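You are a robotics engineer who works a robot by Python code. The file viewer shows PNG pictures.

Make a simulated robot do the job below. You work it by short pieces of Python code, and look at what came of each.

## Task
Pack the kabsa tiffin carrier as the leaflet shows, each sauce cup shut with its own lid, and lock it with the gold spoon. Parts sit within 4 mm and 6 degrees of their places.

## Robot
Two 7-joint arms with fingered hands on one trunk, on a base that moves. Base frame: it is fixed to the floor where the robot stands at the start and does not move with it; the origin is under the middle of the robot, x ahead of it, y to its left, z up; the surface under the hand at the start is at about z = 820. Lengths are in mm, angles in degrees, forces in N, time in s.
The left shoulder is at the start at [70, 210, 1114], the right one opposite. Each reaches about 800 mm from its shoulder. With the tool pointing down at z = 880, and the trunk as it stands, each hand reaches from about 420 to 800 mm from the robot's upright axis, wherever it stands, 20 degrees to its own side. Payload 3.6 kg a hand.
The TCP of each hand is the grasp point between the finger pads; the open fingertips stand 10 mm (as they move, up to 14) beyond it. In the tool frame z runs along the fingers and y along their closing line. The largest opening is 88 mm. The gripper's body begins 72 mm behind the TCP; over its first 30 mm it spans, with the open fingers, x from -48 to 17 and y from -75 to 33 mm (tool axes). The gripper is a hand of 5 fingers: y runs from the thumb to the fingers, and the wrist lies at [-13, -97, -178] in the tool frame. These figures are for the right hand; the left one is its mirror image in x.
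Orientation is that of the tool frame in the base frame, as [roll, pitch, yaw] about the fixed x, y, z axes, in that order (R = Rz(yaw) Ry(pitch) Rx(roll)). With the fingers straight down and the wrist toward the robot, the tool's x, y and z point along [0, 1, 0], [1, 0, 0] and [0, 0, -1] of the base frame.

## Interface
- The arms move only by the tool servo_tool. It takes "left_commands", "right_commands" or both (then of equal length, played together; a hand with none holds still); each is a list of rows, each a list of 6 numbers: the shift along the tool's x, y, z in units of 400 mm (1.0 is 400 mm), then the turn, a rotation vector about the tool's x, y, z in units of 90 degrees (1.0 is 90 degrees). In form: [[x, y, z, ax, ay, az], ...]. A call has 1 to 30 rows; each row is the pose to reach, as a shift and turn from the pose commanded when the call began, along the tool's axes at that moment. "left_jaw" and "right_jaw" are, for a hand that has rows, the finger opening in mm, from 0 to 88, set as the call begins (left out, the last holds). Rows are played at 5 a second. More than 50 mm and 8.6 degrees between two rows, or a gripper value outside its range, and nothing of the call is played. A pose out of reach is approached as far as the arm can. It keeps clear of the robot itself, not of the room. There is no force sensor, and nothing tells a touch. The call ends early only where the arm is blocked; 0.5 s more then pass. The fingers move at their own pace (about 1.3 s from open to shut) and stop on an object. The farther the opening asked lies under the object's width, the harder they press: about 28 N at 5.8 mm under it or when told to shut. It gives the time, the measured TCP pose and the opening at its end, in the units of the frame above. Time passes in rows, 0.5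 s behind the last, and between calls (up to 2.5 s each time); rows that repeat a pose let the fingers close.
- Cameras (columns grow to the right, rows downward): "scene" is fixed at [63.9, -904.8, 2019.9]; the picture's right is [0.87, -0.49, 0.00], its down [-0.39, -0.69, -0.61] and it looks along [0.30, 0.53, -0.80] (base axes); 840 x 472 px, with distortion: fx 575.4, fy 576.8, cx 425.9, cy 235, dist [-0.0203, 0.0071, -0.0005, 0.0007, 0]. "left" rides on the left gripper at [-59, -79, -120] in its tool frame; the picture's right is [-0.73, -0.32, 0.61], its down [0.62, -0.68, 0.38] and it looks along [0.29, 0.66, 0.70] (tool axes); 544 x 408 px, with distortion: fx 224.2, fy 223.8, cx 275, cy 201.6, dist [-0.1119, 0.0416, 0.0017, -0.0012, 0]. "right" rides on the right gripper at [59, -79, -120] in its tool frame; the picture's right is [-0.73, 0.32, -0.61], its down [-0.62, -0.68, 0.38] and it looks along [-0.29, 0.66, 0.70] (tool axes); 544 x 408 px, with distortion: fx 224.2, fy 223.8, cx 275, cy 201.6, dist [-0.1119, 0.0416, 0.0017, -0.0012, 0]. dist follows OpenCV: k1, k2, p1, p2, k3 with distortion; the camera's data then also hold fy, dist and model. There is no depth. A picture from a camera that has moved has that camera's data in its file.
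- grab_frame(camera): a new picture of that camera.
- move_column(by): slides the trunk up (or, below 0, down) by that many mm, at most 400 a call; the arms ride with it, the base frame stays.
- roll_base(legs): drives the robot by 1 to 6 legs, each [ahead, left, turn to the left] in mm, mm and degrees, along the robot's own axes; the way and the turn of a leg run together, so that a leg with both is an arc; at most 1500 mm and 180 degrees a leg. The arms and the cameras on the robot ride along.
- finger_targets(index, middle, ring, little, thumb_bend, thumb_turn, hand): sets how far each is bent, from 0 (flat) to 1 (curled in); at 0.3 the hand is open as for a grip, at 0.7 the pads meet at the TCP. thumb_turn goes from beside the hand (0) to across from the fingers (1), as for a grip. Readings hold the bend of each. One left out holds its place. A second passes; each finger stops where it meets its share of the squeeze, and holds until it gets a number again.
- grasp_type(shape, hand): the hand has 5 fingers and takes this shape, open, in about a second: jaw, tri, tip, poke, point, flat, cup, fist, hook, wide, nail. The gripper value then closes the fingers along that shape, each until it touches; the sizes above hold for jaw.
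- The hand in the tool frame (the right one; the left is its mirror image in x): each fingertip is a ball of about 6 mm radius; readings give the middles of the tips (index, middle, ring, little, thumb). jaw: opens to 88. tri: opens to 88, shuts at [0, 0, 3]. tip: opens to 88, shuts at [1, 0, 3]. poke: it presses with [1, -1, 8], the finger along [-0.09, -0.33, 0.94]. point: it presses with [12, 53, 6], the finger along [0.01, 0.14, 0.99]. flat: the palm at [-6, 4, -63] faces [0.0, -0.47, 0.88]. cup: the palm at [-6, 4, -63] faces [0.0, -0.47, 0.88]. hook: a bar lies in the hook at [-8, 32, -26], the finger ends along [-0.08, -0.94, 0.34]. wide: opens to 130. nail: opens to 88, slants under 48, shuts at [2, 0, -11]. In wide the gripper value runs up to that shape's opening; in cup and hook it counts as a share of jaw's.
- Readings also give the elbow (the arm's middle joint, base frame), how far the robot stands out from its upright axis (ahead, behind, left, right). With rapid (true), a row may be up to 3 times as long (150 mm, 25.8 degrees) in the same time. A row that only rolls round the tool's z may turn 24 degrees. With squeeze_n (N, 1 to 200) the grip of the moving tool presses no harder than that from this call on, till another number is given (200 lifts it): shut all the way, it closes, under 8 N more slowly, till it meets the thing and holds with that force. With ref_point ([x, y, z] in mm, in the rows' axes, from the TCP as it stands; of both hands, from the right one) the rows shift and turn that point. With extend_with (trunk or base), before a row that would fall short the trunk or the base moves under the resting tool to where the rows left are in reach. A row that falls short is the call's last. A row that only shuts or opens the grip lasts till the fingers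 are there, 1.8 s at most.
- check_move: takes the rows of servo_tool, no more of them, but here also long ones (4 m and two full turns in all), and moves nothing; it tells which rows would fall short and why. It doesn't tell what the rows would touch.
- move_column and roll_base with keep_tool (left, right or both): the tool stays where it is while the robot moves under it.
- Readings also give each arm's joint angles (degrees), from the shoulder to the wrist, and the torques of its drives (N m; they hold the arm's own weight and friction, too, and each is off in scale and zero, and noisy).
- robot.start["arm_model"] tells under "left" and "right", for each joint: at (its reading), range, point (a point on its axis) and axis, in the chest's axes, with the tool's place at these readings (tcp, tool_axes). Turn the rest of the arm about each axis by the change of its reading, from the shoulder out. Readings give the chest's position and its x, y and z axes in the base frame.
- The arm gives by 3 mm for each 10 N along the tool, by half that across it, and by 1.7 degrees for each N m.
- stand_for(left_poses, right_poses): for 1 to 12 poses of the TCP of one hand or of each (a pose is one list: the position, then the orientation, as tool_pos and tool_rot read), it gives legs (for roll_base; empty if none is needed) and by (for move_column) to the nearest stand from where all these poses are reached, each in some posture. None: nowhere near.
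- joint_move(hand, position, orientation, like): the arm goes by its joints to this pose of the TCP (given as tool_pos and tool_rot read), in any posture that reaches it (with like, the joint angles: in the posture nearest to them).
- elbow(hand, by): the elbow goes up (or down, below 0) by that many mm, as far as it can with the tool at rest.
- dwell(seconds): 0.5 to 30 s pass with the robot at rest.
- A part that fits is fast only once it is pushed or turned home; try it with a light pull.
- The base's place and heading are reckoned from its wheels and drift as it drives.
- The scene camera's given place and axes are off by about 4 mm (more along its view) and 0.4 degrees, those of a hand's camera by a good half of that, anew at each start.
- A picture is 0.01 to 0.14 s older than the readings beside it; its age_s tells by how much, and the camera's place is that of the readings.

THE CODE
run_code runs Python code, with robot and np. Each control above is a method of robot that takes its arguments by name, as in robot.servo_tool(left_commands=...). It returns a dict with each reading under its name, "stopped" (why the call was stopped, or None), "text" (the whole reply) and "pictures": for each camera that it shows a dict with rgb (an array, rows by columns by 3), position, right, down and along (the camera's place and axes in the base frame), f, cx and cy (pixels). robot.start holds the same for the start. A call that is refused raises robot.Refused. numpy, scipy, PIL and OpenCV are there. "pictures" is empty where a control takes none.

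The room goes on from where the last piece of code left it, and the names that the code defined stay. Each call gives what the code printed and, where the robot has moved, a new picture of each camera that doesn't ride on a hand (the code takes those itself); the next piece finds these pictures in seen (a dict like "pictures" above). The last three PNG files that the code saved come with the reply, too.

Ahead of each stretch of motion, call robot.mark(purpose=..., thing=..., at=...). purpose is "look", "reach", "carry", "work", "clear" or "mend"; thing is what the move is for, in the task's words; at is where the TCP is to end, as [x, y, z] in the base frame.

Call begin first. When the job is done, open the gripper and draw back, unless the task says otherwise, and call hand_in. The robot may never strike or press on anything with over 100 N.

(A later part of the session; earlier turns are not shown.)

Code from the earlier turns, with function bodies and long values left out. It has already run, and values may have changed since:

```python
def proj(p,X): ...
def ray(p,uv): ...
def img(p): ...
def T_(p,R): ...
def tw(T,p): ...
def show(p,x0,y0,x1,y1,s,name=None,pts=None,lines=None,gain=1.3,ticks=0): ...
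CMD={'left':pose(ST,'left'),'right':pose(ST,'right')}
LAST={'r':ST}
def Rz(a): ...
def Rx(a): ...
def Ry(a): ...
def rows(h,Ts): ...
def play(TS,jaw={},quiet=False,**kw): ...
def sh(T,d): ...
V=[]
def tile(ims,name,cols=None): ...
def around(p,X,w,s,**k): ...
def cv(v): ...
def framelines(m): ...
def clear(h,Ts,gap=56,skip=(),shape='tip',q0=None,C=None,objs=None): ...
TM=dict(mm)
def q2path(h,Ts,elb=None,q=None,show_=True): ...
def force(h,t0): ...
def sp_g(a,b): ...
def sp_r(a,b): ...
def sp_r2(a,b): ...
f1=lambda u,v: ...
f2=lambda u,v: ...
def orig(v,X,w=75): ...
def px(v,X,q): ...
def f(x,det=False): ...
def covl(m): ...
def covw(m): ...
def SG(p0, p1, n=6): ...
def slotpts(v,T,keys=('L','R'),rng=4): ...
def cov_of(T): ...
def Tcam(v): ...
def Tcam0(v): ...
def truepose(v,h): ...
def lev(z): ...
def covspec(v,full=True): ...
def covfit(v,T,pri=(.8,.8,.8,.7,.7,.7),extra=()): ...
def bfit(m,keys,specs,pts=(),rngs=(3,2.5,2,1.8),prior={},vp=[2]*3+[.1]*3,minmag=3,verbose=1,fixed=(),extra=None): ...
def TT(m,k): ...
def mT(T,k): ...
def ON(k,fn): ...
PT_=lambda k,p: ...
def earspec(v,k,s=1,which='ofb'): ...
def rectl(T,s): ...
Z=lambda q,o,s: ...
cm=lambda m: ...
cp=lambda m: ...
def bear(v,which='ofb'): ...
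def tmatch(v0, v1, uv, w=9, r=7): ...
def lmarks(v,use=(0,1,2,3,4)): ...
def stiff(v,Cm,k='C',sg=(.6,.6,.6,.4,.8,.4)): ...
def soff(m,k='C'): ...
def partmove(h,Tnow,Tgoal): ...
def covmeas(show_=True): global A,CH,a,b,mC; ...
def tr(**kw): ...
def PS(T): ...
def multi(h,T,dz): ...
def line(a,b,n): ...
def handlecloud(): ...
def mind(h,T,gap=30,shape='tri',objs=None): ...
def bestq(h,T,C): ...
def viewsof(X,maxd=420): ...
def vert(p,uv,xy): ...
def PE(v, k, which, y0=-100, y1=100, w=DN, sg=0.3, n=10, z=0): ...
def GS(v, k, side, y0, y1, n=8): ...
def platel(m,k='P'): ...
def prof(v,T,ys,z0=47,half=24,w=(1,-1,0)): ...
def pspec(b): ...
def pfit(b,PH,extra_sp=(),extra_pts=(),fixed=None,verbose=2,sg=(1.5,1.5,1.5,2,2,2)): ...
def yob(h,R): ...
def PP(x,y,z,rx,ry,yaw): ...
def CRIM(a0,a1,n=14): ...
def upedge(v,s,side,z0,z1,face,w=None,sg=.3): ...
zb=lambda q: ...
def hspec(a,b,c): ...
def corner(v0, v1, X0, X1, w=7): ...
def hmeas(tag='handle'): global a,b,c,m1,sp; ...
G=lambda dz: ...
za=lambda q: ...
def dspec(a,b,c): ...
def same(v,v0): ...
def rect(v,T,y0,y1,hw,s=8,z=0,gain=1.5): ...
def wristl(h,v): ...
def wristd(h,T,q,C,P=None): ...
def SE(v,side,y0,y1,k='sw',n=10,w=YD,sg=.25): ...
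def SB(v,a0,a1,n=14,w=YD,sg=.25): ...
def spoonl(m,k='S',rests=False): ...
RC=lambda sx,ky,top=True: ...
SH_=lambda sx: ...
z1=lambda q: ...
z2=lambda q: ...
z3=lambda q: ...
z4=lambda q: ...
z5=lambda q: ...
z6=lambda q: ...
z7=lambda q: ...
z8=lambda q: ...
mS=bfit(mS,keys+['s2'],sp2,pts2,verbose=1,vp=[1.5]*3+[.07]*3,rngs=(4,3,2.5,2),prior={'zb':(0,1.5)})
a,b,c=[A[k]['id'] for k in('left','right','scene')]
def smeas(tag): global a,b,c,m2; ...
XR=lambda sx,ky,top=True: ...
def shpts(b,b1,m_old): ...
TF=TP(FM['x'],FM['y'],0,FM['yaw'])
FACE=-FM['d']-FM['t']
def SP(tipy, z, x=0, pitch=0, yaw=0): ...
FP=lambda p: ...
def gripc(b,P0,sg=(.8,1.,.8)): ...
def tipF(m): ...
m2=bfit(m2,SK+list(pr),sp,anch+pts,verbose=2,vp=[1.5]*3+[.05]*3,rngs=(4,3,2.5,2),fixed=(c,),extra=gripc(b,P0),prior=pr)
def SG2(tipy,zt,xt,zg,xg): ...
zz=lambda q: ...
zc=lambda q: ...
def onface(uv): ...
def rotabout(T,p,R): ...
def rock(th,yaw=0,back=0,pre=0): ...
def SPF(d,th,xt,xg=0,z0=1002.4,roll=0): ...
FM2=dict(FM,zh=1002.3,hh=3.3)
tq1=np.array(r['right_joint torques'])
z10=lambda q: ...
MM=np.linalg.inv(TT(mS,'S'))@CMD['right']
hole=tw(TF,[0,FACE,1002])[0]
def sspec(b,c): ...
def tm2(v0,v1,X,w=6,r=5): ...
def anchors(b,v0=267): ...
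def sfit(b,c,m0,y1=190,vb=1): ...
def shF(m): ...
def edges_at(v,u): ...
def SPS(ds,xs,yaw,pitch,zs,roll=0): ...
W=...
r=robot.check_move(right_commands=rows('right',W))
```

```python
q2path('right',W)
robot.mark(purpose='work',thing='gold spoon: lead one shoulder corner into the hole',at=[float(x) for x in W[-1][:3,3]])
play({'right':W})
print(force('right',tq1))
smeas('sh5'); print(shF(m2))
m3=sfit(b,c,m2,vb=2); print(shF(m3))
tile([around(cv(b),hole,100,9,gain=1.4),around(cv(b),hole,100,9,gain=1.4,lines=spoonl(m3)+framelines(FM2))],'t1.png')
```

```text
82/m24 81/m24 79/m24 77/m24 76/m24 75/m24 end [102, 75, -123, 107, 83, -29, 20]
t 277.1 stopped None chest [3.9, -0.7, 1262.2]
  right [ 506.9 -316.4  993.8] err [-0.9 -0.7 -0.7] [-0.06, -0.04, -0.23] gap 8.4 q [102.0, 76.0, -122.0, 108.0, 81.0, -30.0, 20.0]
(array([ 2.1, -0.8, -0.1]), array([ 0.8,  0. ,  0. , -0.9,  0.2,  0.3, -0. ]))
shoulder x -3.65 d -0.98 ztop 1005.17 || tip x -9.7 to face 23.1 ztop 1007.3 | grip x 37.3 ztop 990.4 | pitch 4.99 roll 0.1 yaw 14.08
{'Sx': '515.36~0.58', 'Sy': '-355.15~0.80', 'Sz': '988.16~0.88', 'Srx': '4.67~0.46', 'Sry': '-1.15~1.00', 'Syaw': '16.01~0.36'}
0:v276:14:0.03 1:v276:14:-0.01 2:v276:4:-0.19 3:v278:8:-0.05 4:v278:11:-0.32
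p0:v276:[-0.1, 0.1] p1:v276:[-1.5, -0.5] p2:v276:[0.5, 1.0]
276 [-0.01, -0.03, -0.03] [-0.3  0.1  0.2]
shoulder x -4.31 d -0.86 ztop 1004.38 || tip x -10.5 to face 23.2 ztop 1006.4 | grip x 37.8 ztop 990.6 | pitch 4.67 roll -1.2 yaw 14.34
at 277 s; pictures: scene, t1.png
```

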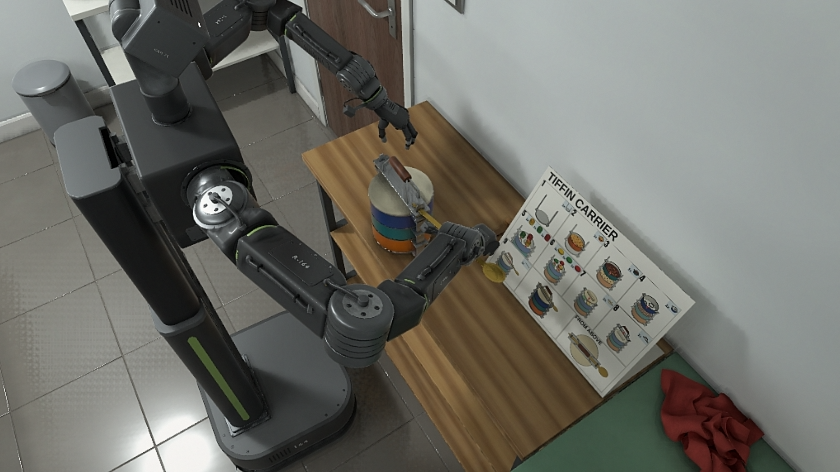

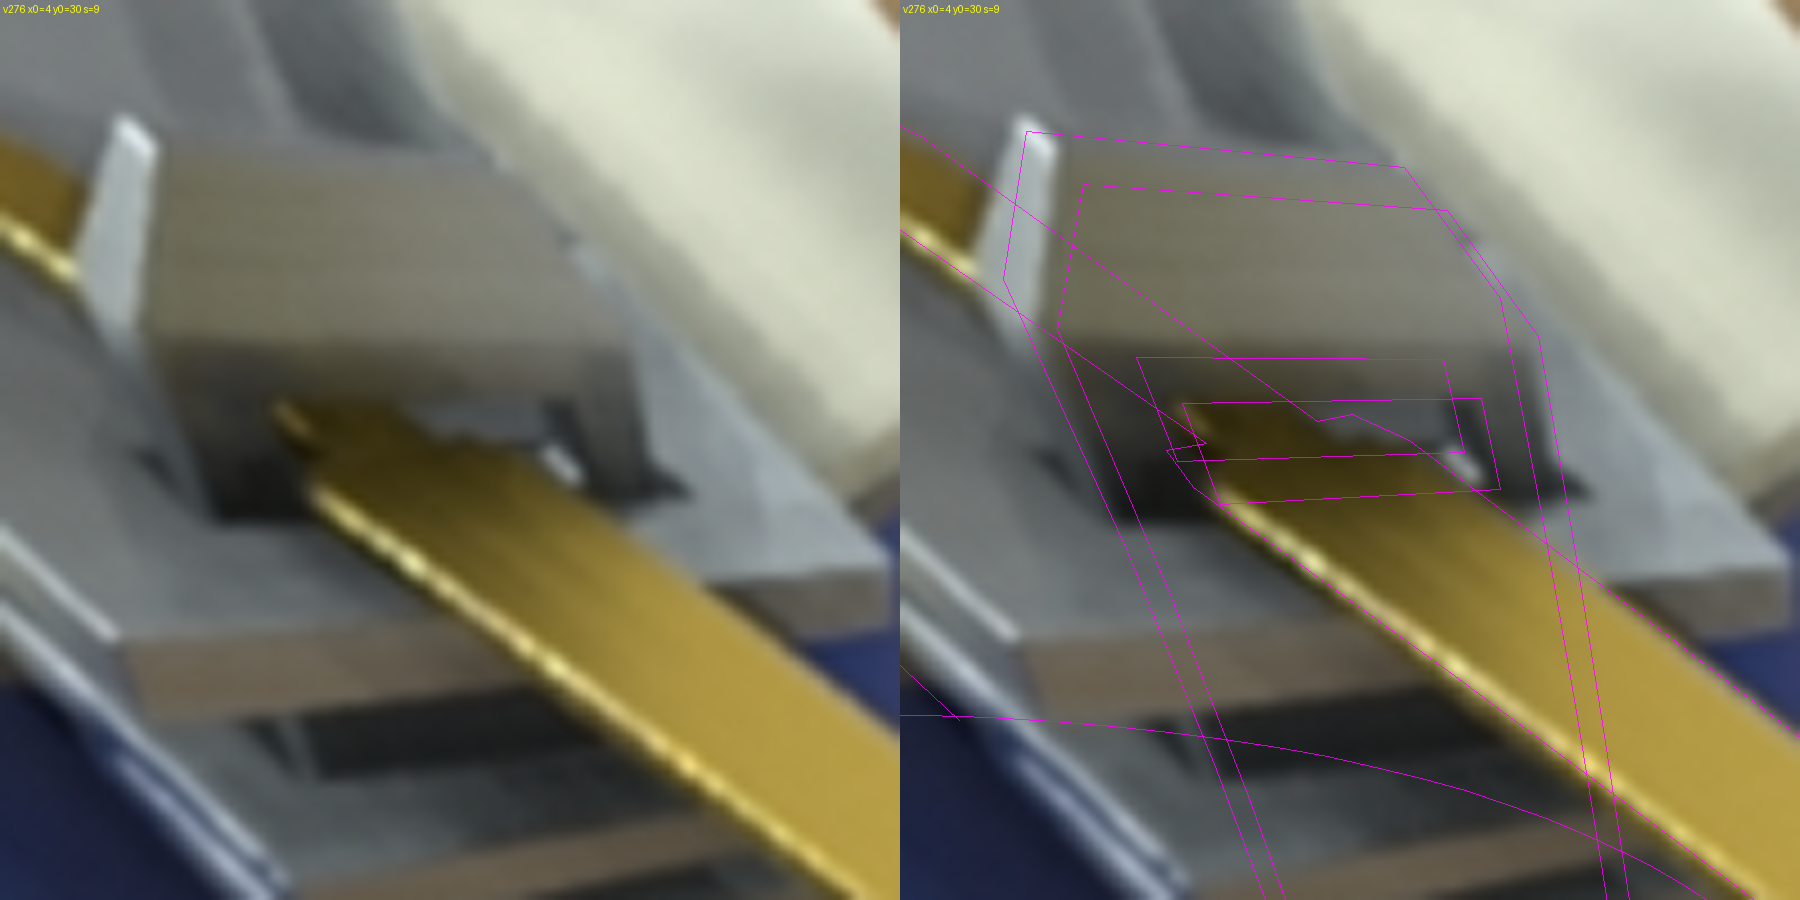

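```python
p=cv(b); Ti=np.linalg.inv(TF)
def atz(uv,z):
    d=Ti[:3,:3]@ray(p,uv)[0]; o=tw(Ti,p['position'])[0]; X=o+d*(z-o[2])/d[2]; return np.round(X-[0,FACE,0],1)
im=show(p,25,65,85,105,26,gain=2.0); im.save('t1.png')
U=lambda x,y:np.array([(x+.5)/9-.5+4,(y+.5)/9-.5+30])
for n,q in dict(inner=U(432,440),front=U(470,435),cham=U(520,456),near_cham=U(312,490),near_inner=U(322,455)).items(): print(n,[atz(q,z).tolist() for z in (1002.6,1003.4,1004.2)])
print([onface(U(*q)).tolist() for q in [(570,400),(585,488),(272,402),(215,520),(655,497)]])
```

```text
inner [[-0.7, 0.6, 1002.6], [-1.1, -0.4, 1003.4], [-1.5, -1.4, 1004.2]]
front [[1.3, 0.9, 1002.6], [0.9, -0.1, 1003.4], [0.5, -1.1, 1004.2]]
cham [[2.7, -1.0, 1002.6], [2.3, -2.0, 1003.4], [1.9, -3.0, 1004.2]]
near_cham [[-8.2, -3.2, 1002.6], [-8.5, -4.1, 1003.4], [-8.9, -5.1, 1004.2]]
near_inner [[-6.3, -0.4, 1002.6], [-6.6, -1.4, 1003.4], [-7.0, -2.4, 1004.2]]
[[6.4, -94.5, 1005.5], [6.2, -94.5, 999.2], [-7.4, -94.5, 1005.7], [-11.7, -94.5, 998.2], [10.0, -94.5, 998.1]]
at 277 s; pictures: t1.png
```

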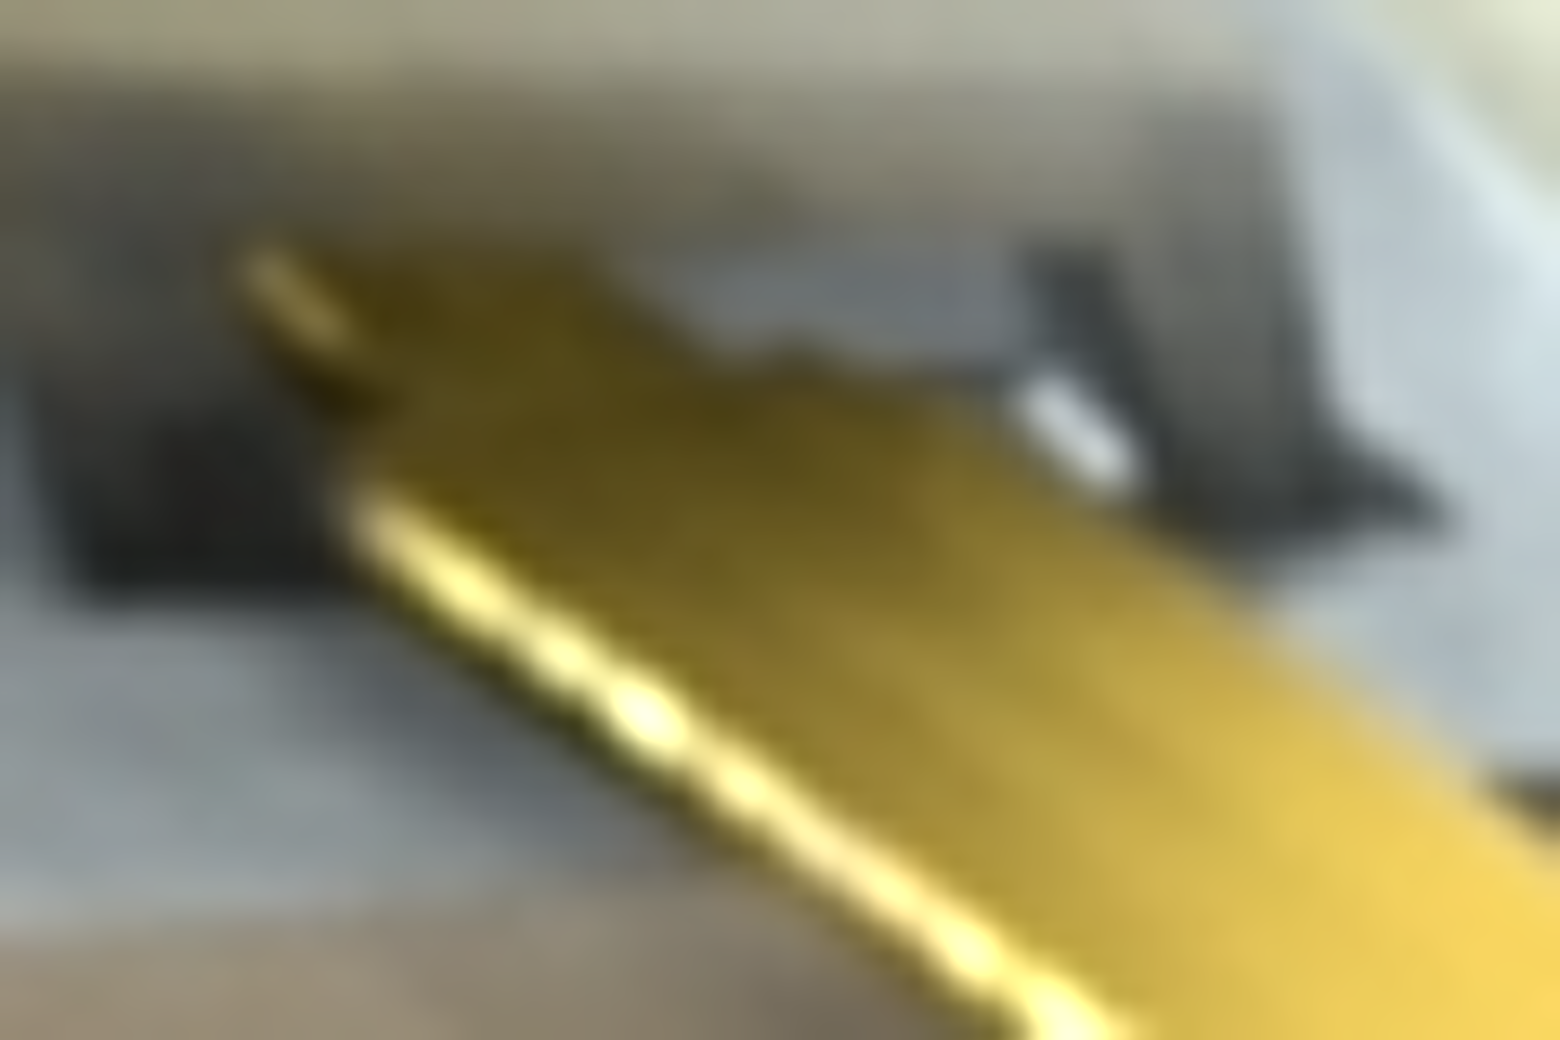

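```python
T0=CMD['right'].copy(); S0=T0@np.linalg.inv(MM); ay=S0[:3,1]; G0=tw(S0,[0,40,-1.6])[0]
def st(adv,yw): return sh(rotabout(T0,G0,Rz(yw)),adv*ay)
W=[st(1.1,-0.3),st(1.2,-1.9),st(1.3,-3.2),st(1.6,-3.6),st(3.0,-3.6),st(4.6,-3.6)]
robot.mark(purpose='work',thing='gold spoon: shoulder through the right upright',at=[float(x) for x in W[-1][:3,3]])
play({'right':W})
print(force('right',tq1))
smeas('sh6'); print(shF(m2))
tile([around(cv(b),hole,100,9,gain=1.4),around(cv(c),hole,75,12,gain=1.4)],'t1.png')
```

```text
t 278.5 stopped None chest [3.6, -0.6, 1263.0]
  right [ 507.4 -314.7  994.3] err [ 0.8 -3.2 -0.6] [0.2, 0.13, -0.22] gap 8.3 q [102.0, 76.0, -122.0, 110.0, 74.0, -30.0, 30.0]
(array([-3.4,  1. ,  3.1]), array([0.4, 0. , 0.3, 1.2, 0.4, 0.4, 0.1]))
shoulder x 7.60 d 3.78 ztop 1005.71 || tip x 3.2 to face 28.2 ztop 1008.0 | grip x 37.7 ztop 990.3 | pitch 5.23 roll 0.2 yaw 10.30
at 278 s; pictures: scene, t1.png
```

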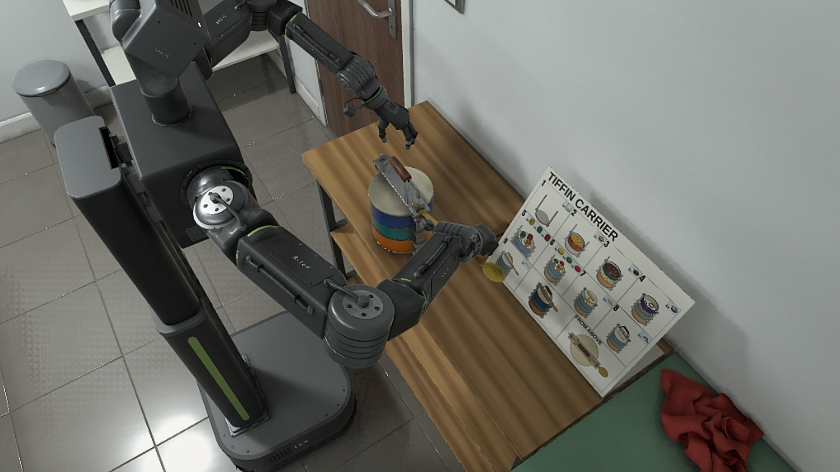

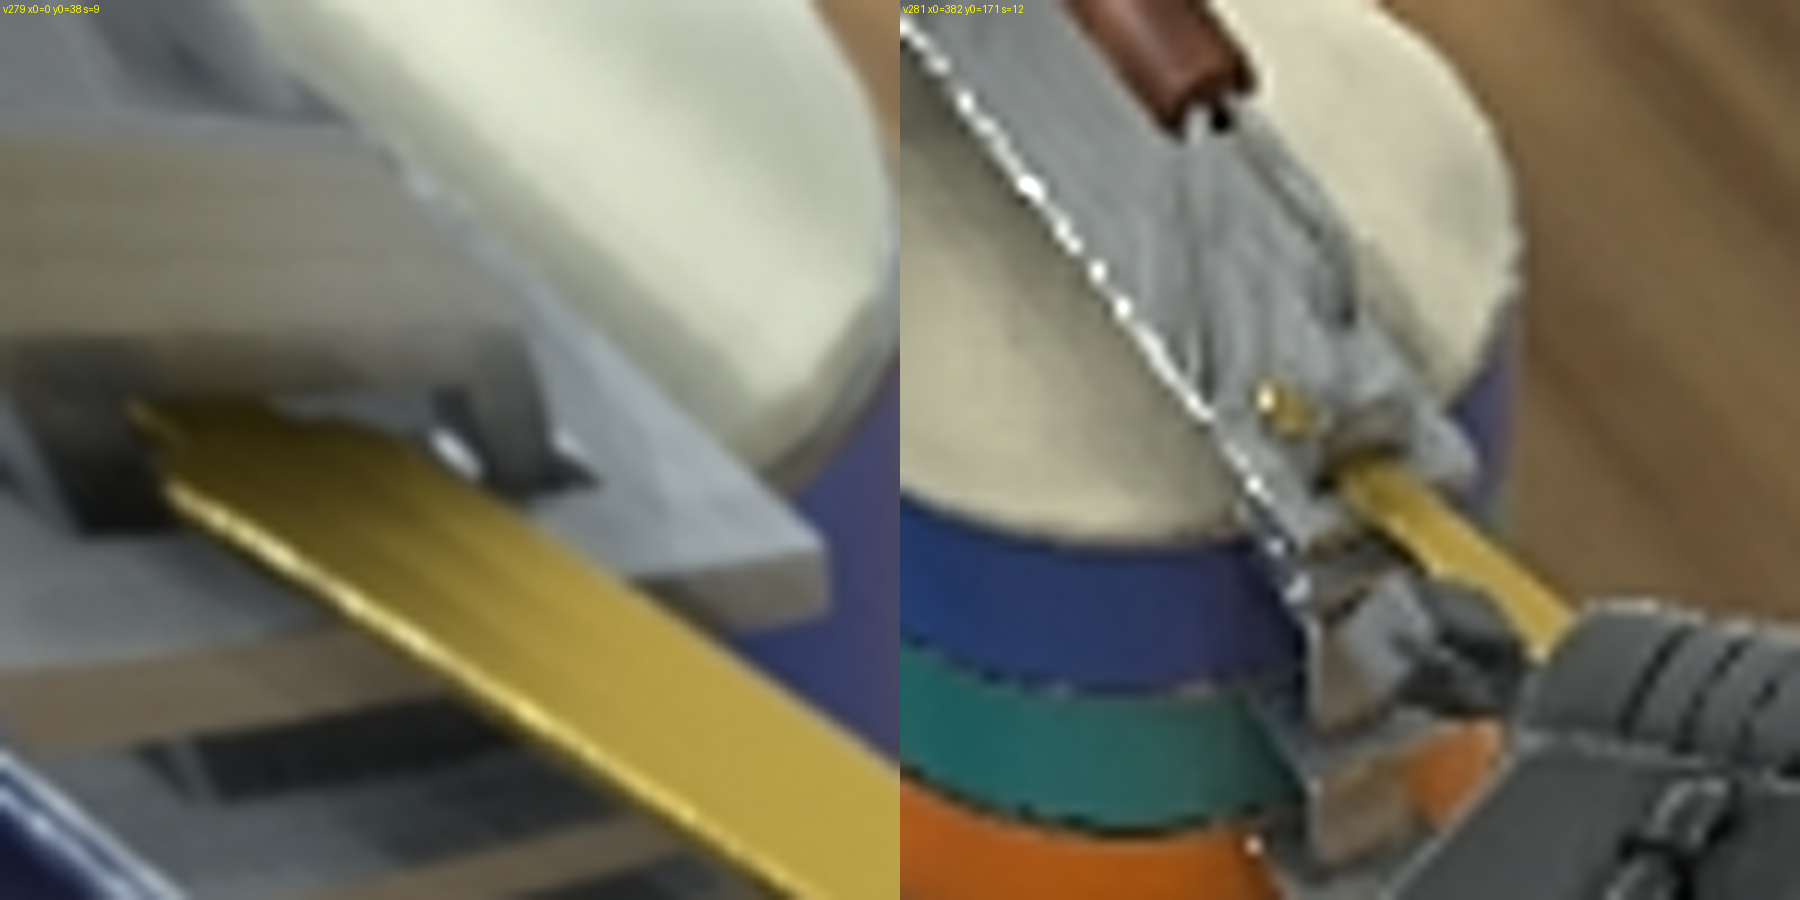

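```python
p=cv(b)
U=lambda x,y:np.array([(x+.5)/9-.5+0,(y+.5)/9-.5+38])
for n,q in dict(inner=U(288,420),front=U(325,417),cham=U(385,440),near_cham=U(165,485),near_inner=U(185,440)).items(): print(n,[atz(q,z).tolist() for z in (1002.6,1003.4,1004.2)])
print([onface(U(*q)).tolist() for q in [(462,388),(484,480),(125,402),(80,532),(555,487)]])
print(LAST['r']['right_fingertips'],LAST['r']['right_bend'],[np.round(edges_at(v,110),1).tolist() for v in (276,b)])
tile([show(V[v],200,200,340,310,6,gain=1.6) for v in (276,b)]+[show(V[276],20,60,90,115,12,gain=1.9),show(V[b],4,66,74,121,12,gain=1.9)],'t1.png',cols=2)
show(V[a],150,0,450,300,4,gain=1.2).save('t2.png')
```

```text
inner [[0.4, 2.0, 1002.6], [0.0, 1.1, 1003.4], [-0.3, 0.1, 1004.2]]
front [[2.0, 2.1, 1002.6], [1.6, 1.1, 1003.4], [1.3, 0.2, 1004.2]]
cham [[3.4, -0.0, 1002.6], [3.0, -1.0, 1003.4], [2.6, -1.9, 1004.2]]
near_cham [[-7.0, -2.1, 1002.6], [-7.4, -3.1, 1003.4], [-7.7, -4.0, 1004.2]]
near_inner [[-4.4, 1.0, 1002.6], [-4.7, 0.0, 1003.4], [-5.1, -0.9, 1004.2]]
[[7.7, -94.5, 1005.6], [7.5, -94.5, 999.2], [-6.3, -94.5, 1005.8], [-10.3, -94.5, 998.2], [11.0, -94.5, 998.1]]
[[6.9, 7.2, 3.2], [-6.6, 6.7, 2.9], [-20.8, -4.3, -55.2], [-31.3, -4.5, -59.5], [-0.3, -12.0, 1.9]] [0.7, 0.69, 1.0, 1.0, 0.64, 1.0] [[118.0, 138.1], [130.9, 151.9]]
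at 278 s; pictures: t1.png, t2.png
```

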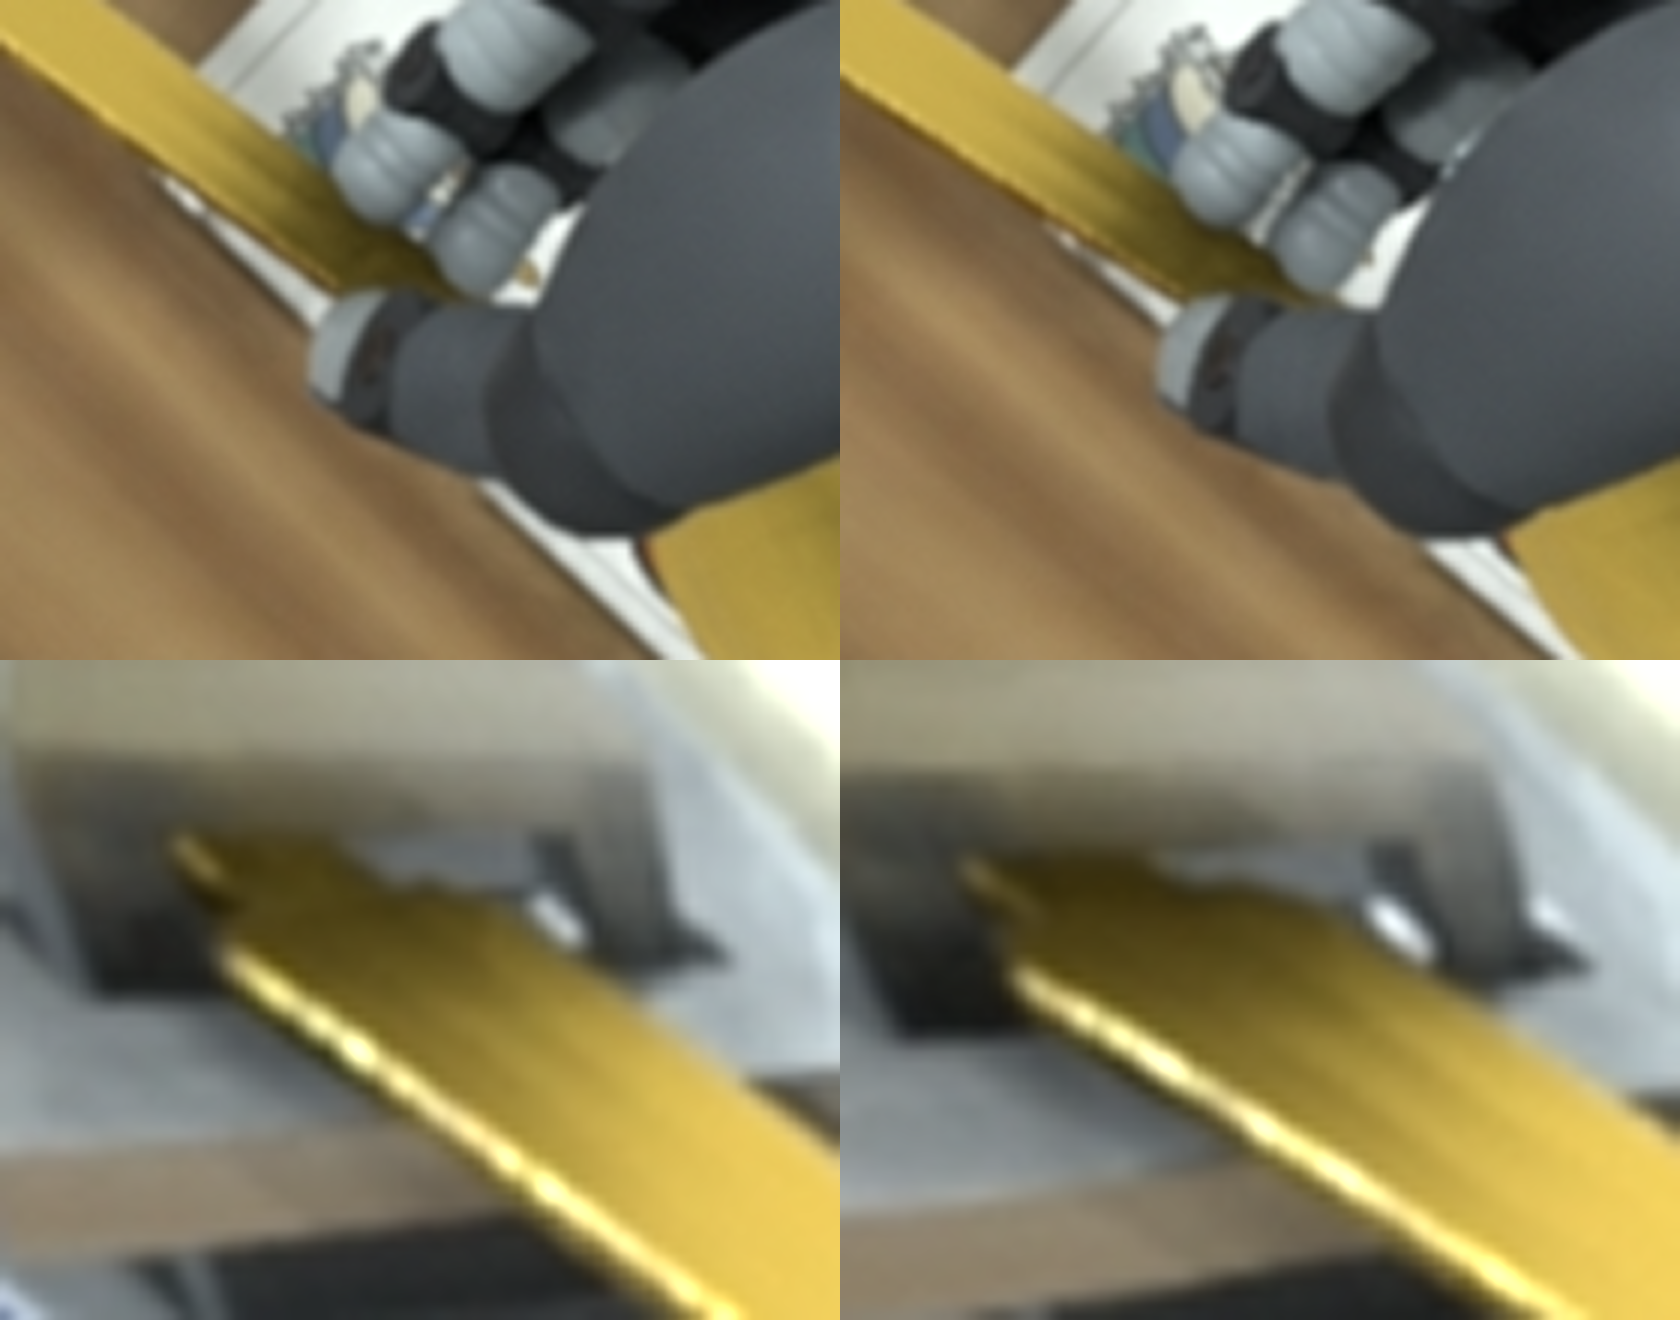

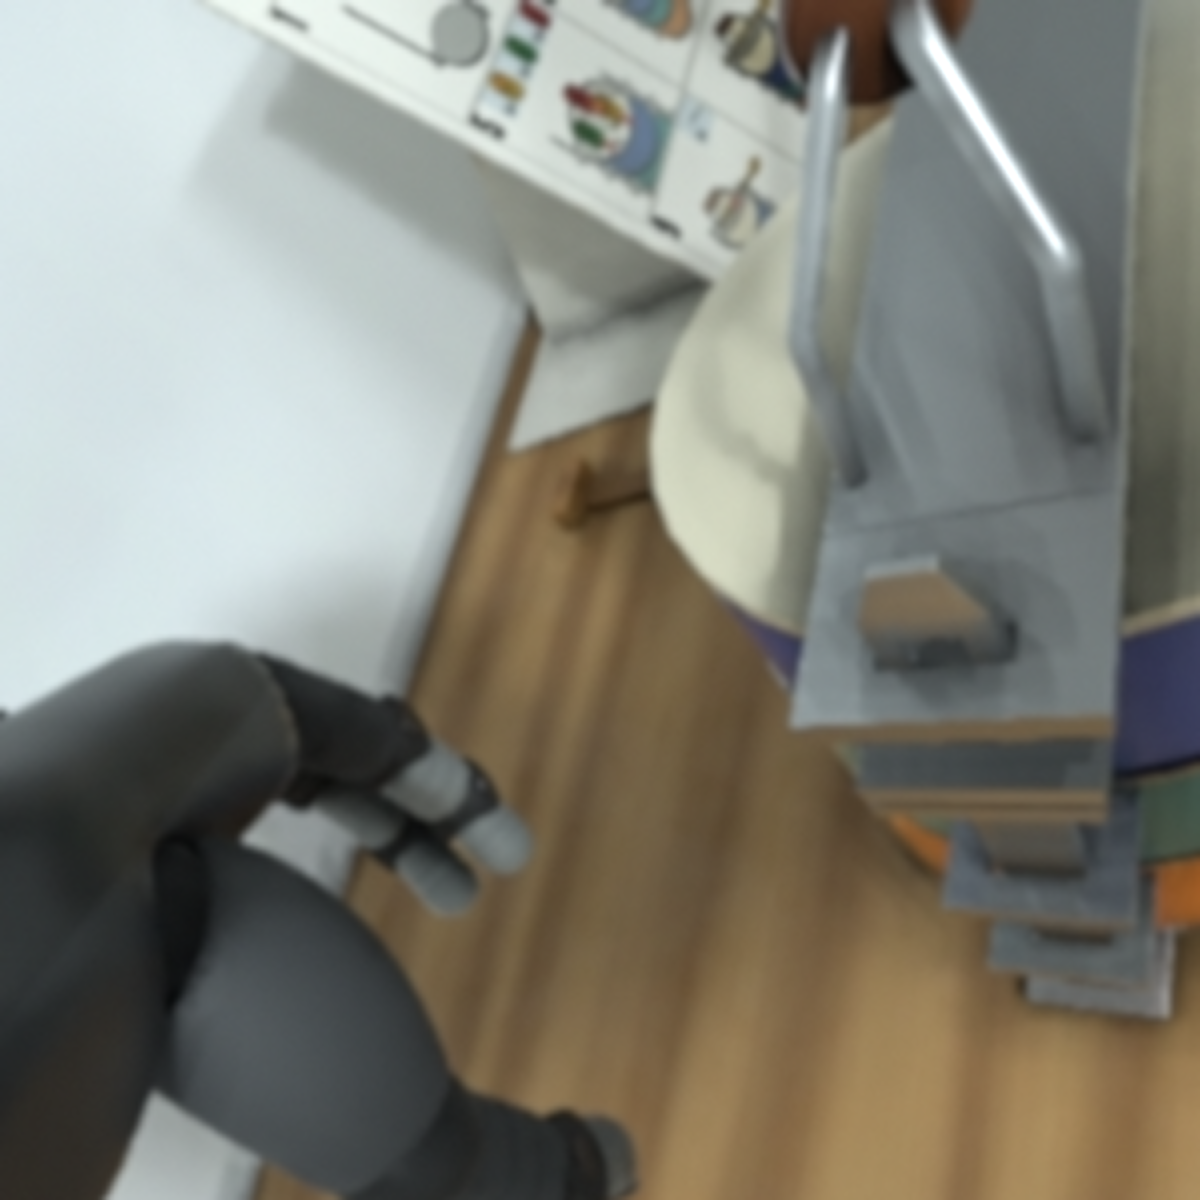

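```python
W=[st(2.6,-3.8),st(1.0,-4.4),st(0.0,-5.0),st(-0.4,-5.3)]
robot.mark(purpose='mend',thing='gold spoon: free the near shoulder corner',at=[float(x) for x in W[-1][:3,3]])
play({'right':W})
print(force('right',tq1))
smeas('sh7'); print(shF(m2)); print(np.round(edges_at(b,110),1))
tile([around(cv(b),hole,100,9,gain=1.4),around(cv(c),hole,75,12,gain=1.4)],'t1.png')
```

```text
t 279.8 stopped None chest [4.2, 0.4, 1263.1]
  right [ 507.2 -316.4  994.6] err [-0.7 -0.1  0.1] [-0.02, -0.23, -0.16] gap 5.0 q [101.0, 76.0, -122.0, 110.0, 71.0, -31.0, 34.0]
(array([-0.4, -1.3,  0.8]), array([ 0.5,  0.5, -0.3, -0.5,  0.1,  0.1,  0. ]))
shoulder x 12.09 d 2.44 ztop 1005.67 || tip x 8.4 to face 27.0 ztop 1007.9 | grip x 37.3 ztop 990.5 | pitch 5.15 roll 0.0 yaw 8.62
[ 81.9 160.2]
at 280 s; pictures: scene, t1.png
```

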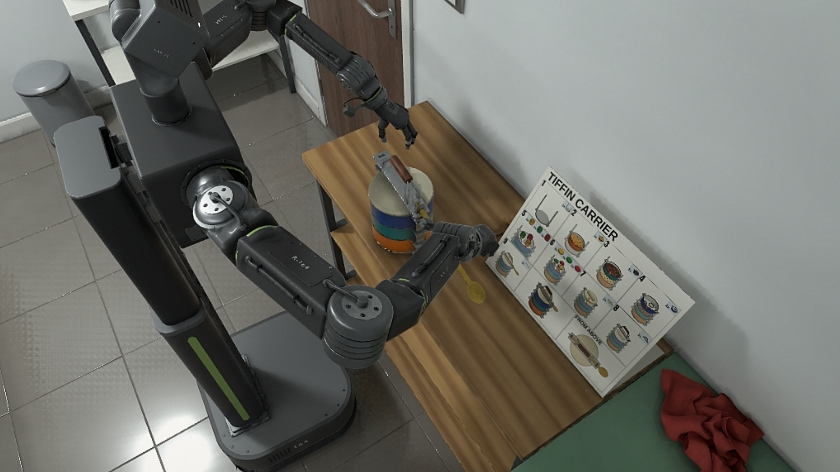

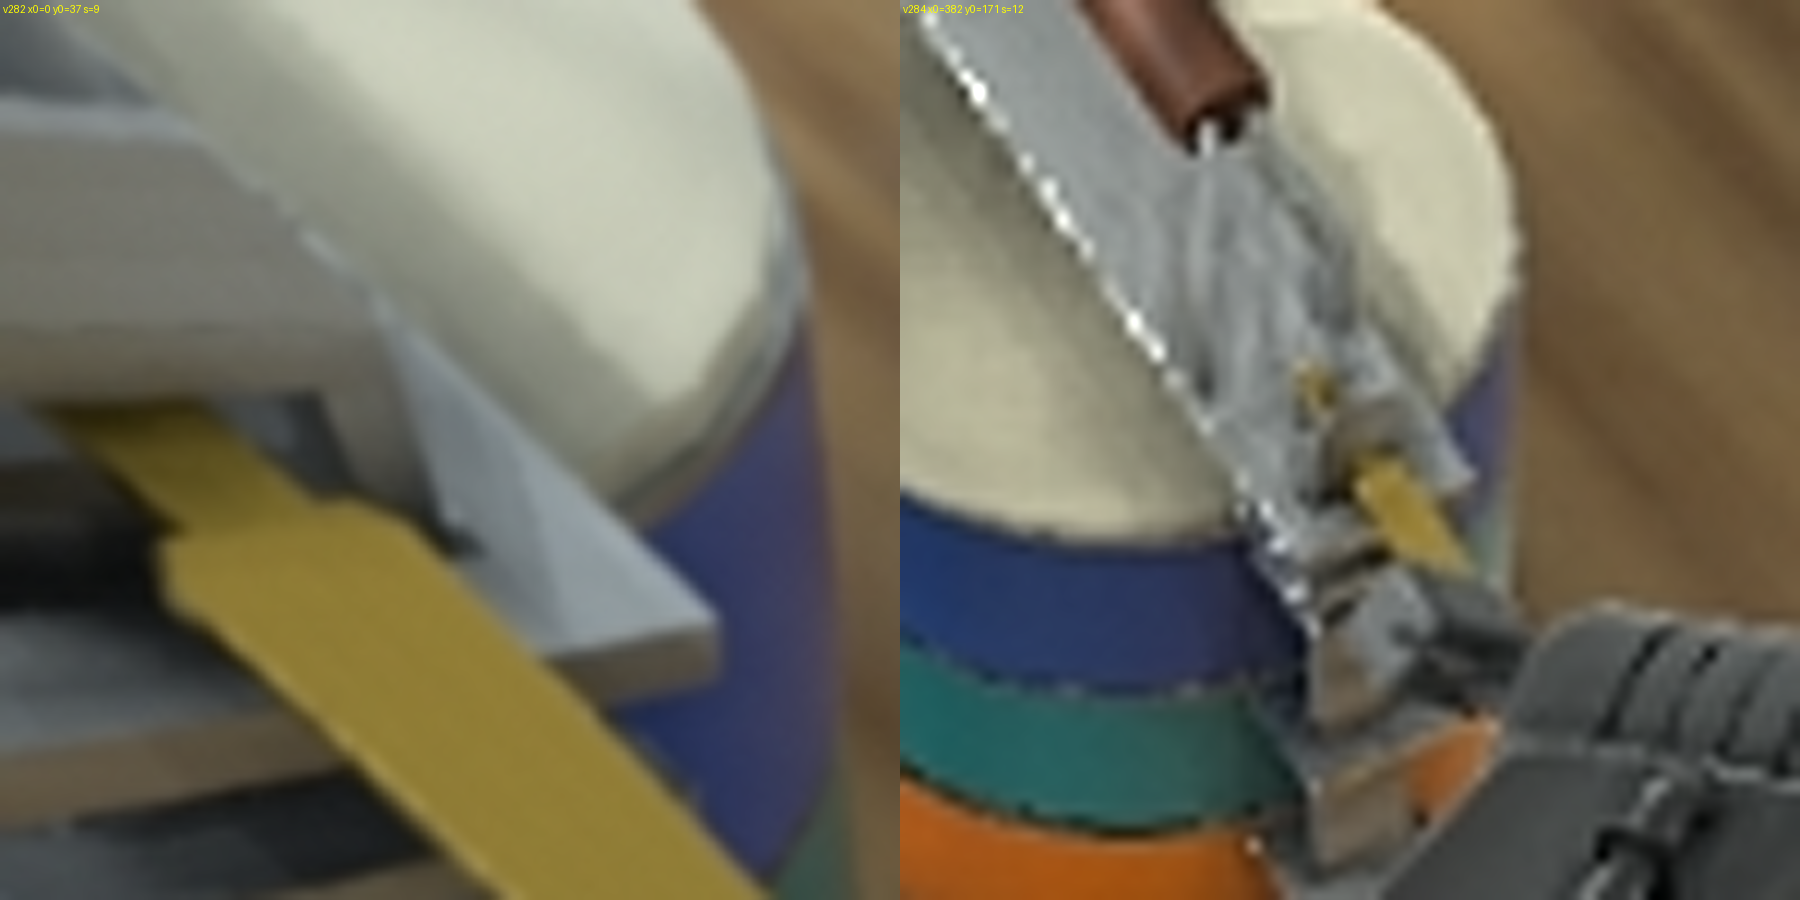

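```python
tile([show(cv(b),0,0,544,408,2,gain=1.2),show(cv(c),330,120,602,324,4,gain=1.2)],'t1.png',cols=1)
tile([show(V[280],280,0,480,260,4,gain=1.2),show(V[a],280,0,480,260,4,gain=1.2)],'t2.png')
print(a,b,c,LAST['r']['right_fingertips'])
```

```text
283 282 284 [[6.6, 3.2, 1.8], [-7.1, 2.8, 0.4], [-20.8, -4.3, -55.2], [-31.1, -5.0, -59.3], [0.3, -3.1, -0.2]]
at 280 s; pictures: t1.png, t2.png
```

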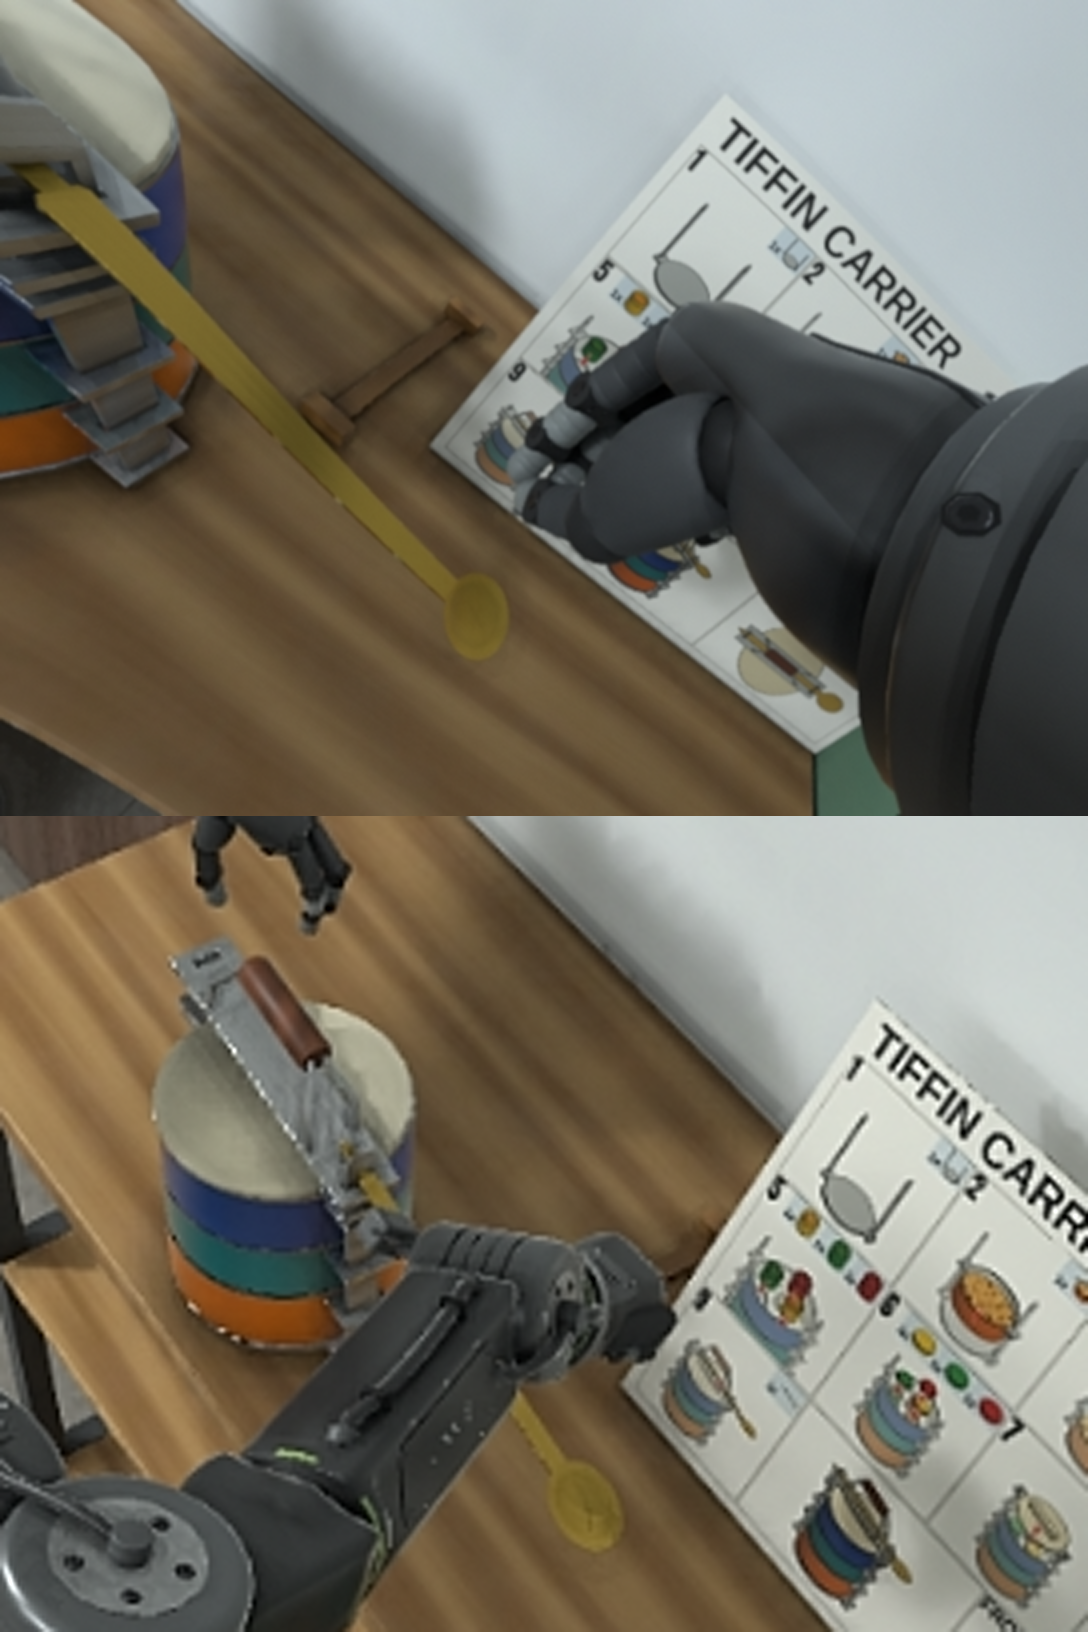

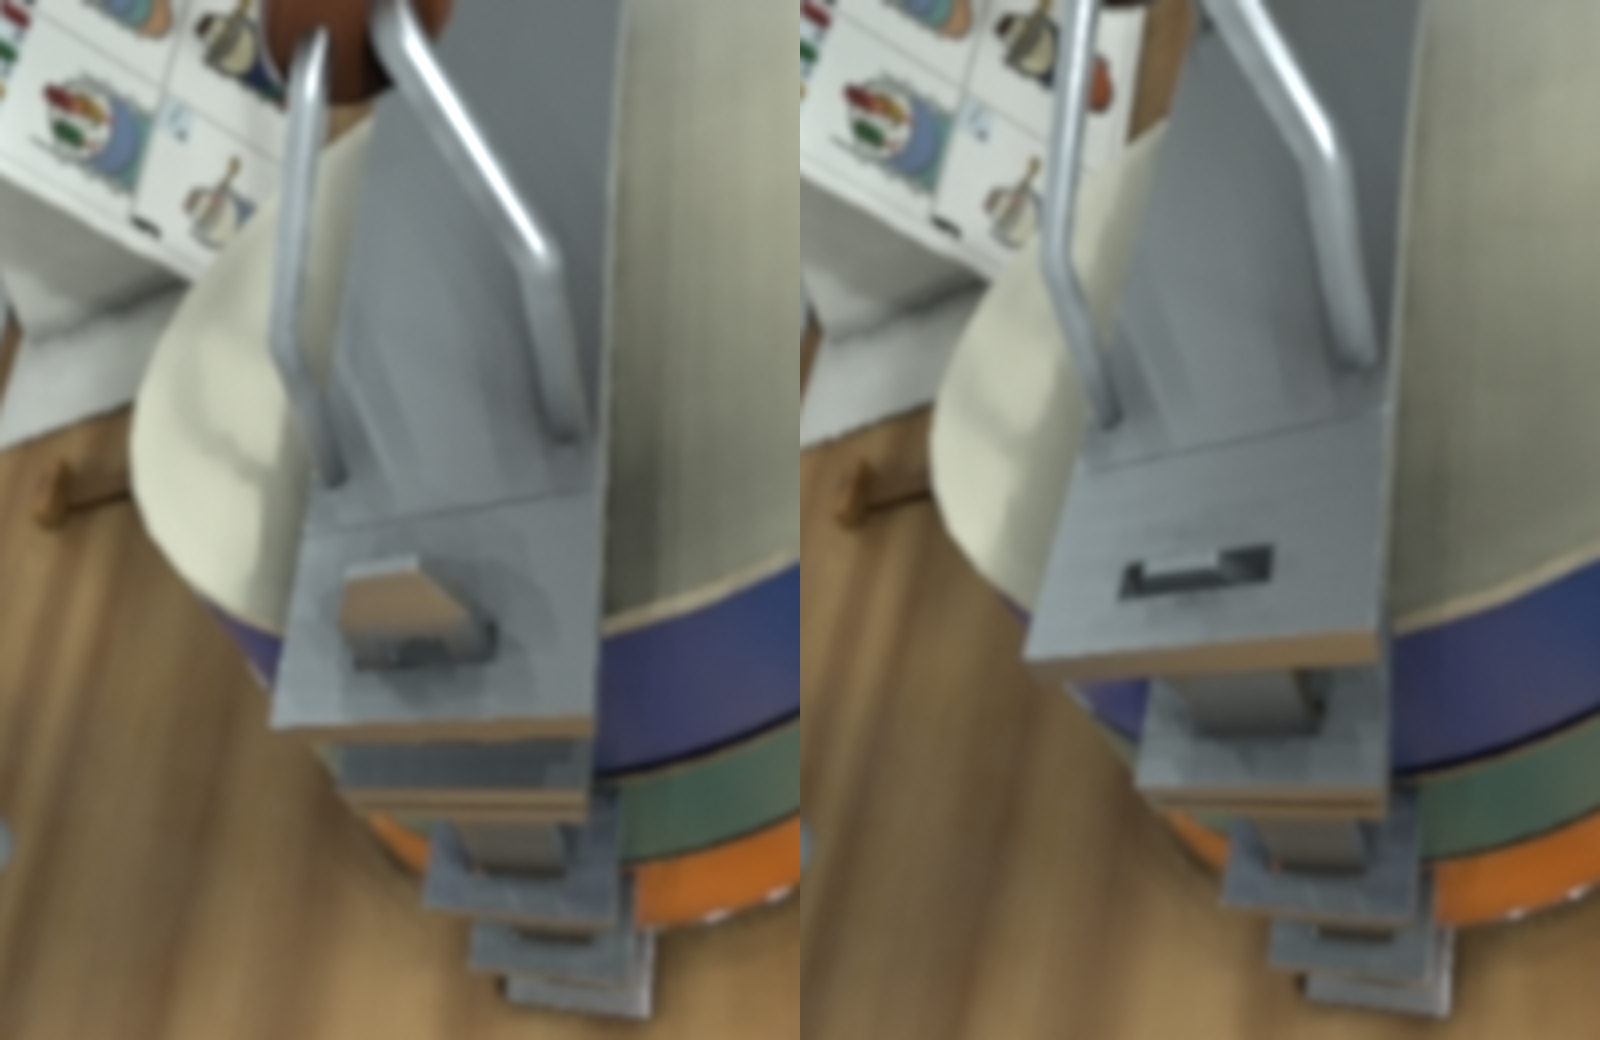

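```python
b_,c_,a_=b,c,a
smeas('hang'); print(V[b]['rd']['time'],V[b].get('age_s'))
print([float(np.abs(img(V[x]).astype(float)-img(V[y]).astype(float)).mean()) for x,y in((a,a_),(b,b_),(c,c_))])
print(tmatch(b_,b,np.array([238.,308]),w=25,r=7),tmatch(c_,c,np.array([476.,292]),w=14,r=7))
best=None
for pit in range(15,40):
  for yw in np.arange(-6,8):
    T=SPS(-5,1,yw,pit,1000); e=np.linalg.norm(proj(cv(b),tw(T,[0,-26.6,0]))[0]-[238,308])/2+np.linalg.norm(proj(cv(c),tw(T,[0,-26.6,0]))[0]-[476,292])
    if best is None or e<best[0]: best=(e,pit,yw)
print(best)
m2={**TM,**mS,**mT(SPS(-5,1,best[2],best[1],1000),'S')}
tile([show(cv(b),0,40,300,340,3,gain=1.3,lines=spoonl(m2)),show(cv(c),380,170,530,320,6,gain=1.3,lines=spoonl(m2))],'t1.png')
```

```text
279.8 0.03
[2.914635071246636, 9.62972099072472, 0.42396148607748185]
(array([238., 308.]), 0.9980612993240356) (array([476., 292.]), 0.9981175065040588)
(np.float64(9.002082009223871), 31, np.int64(7))
at 280 s; pictures: t1.png
```

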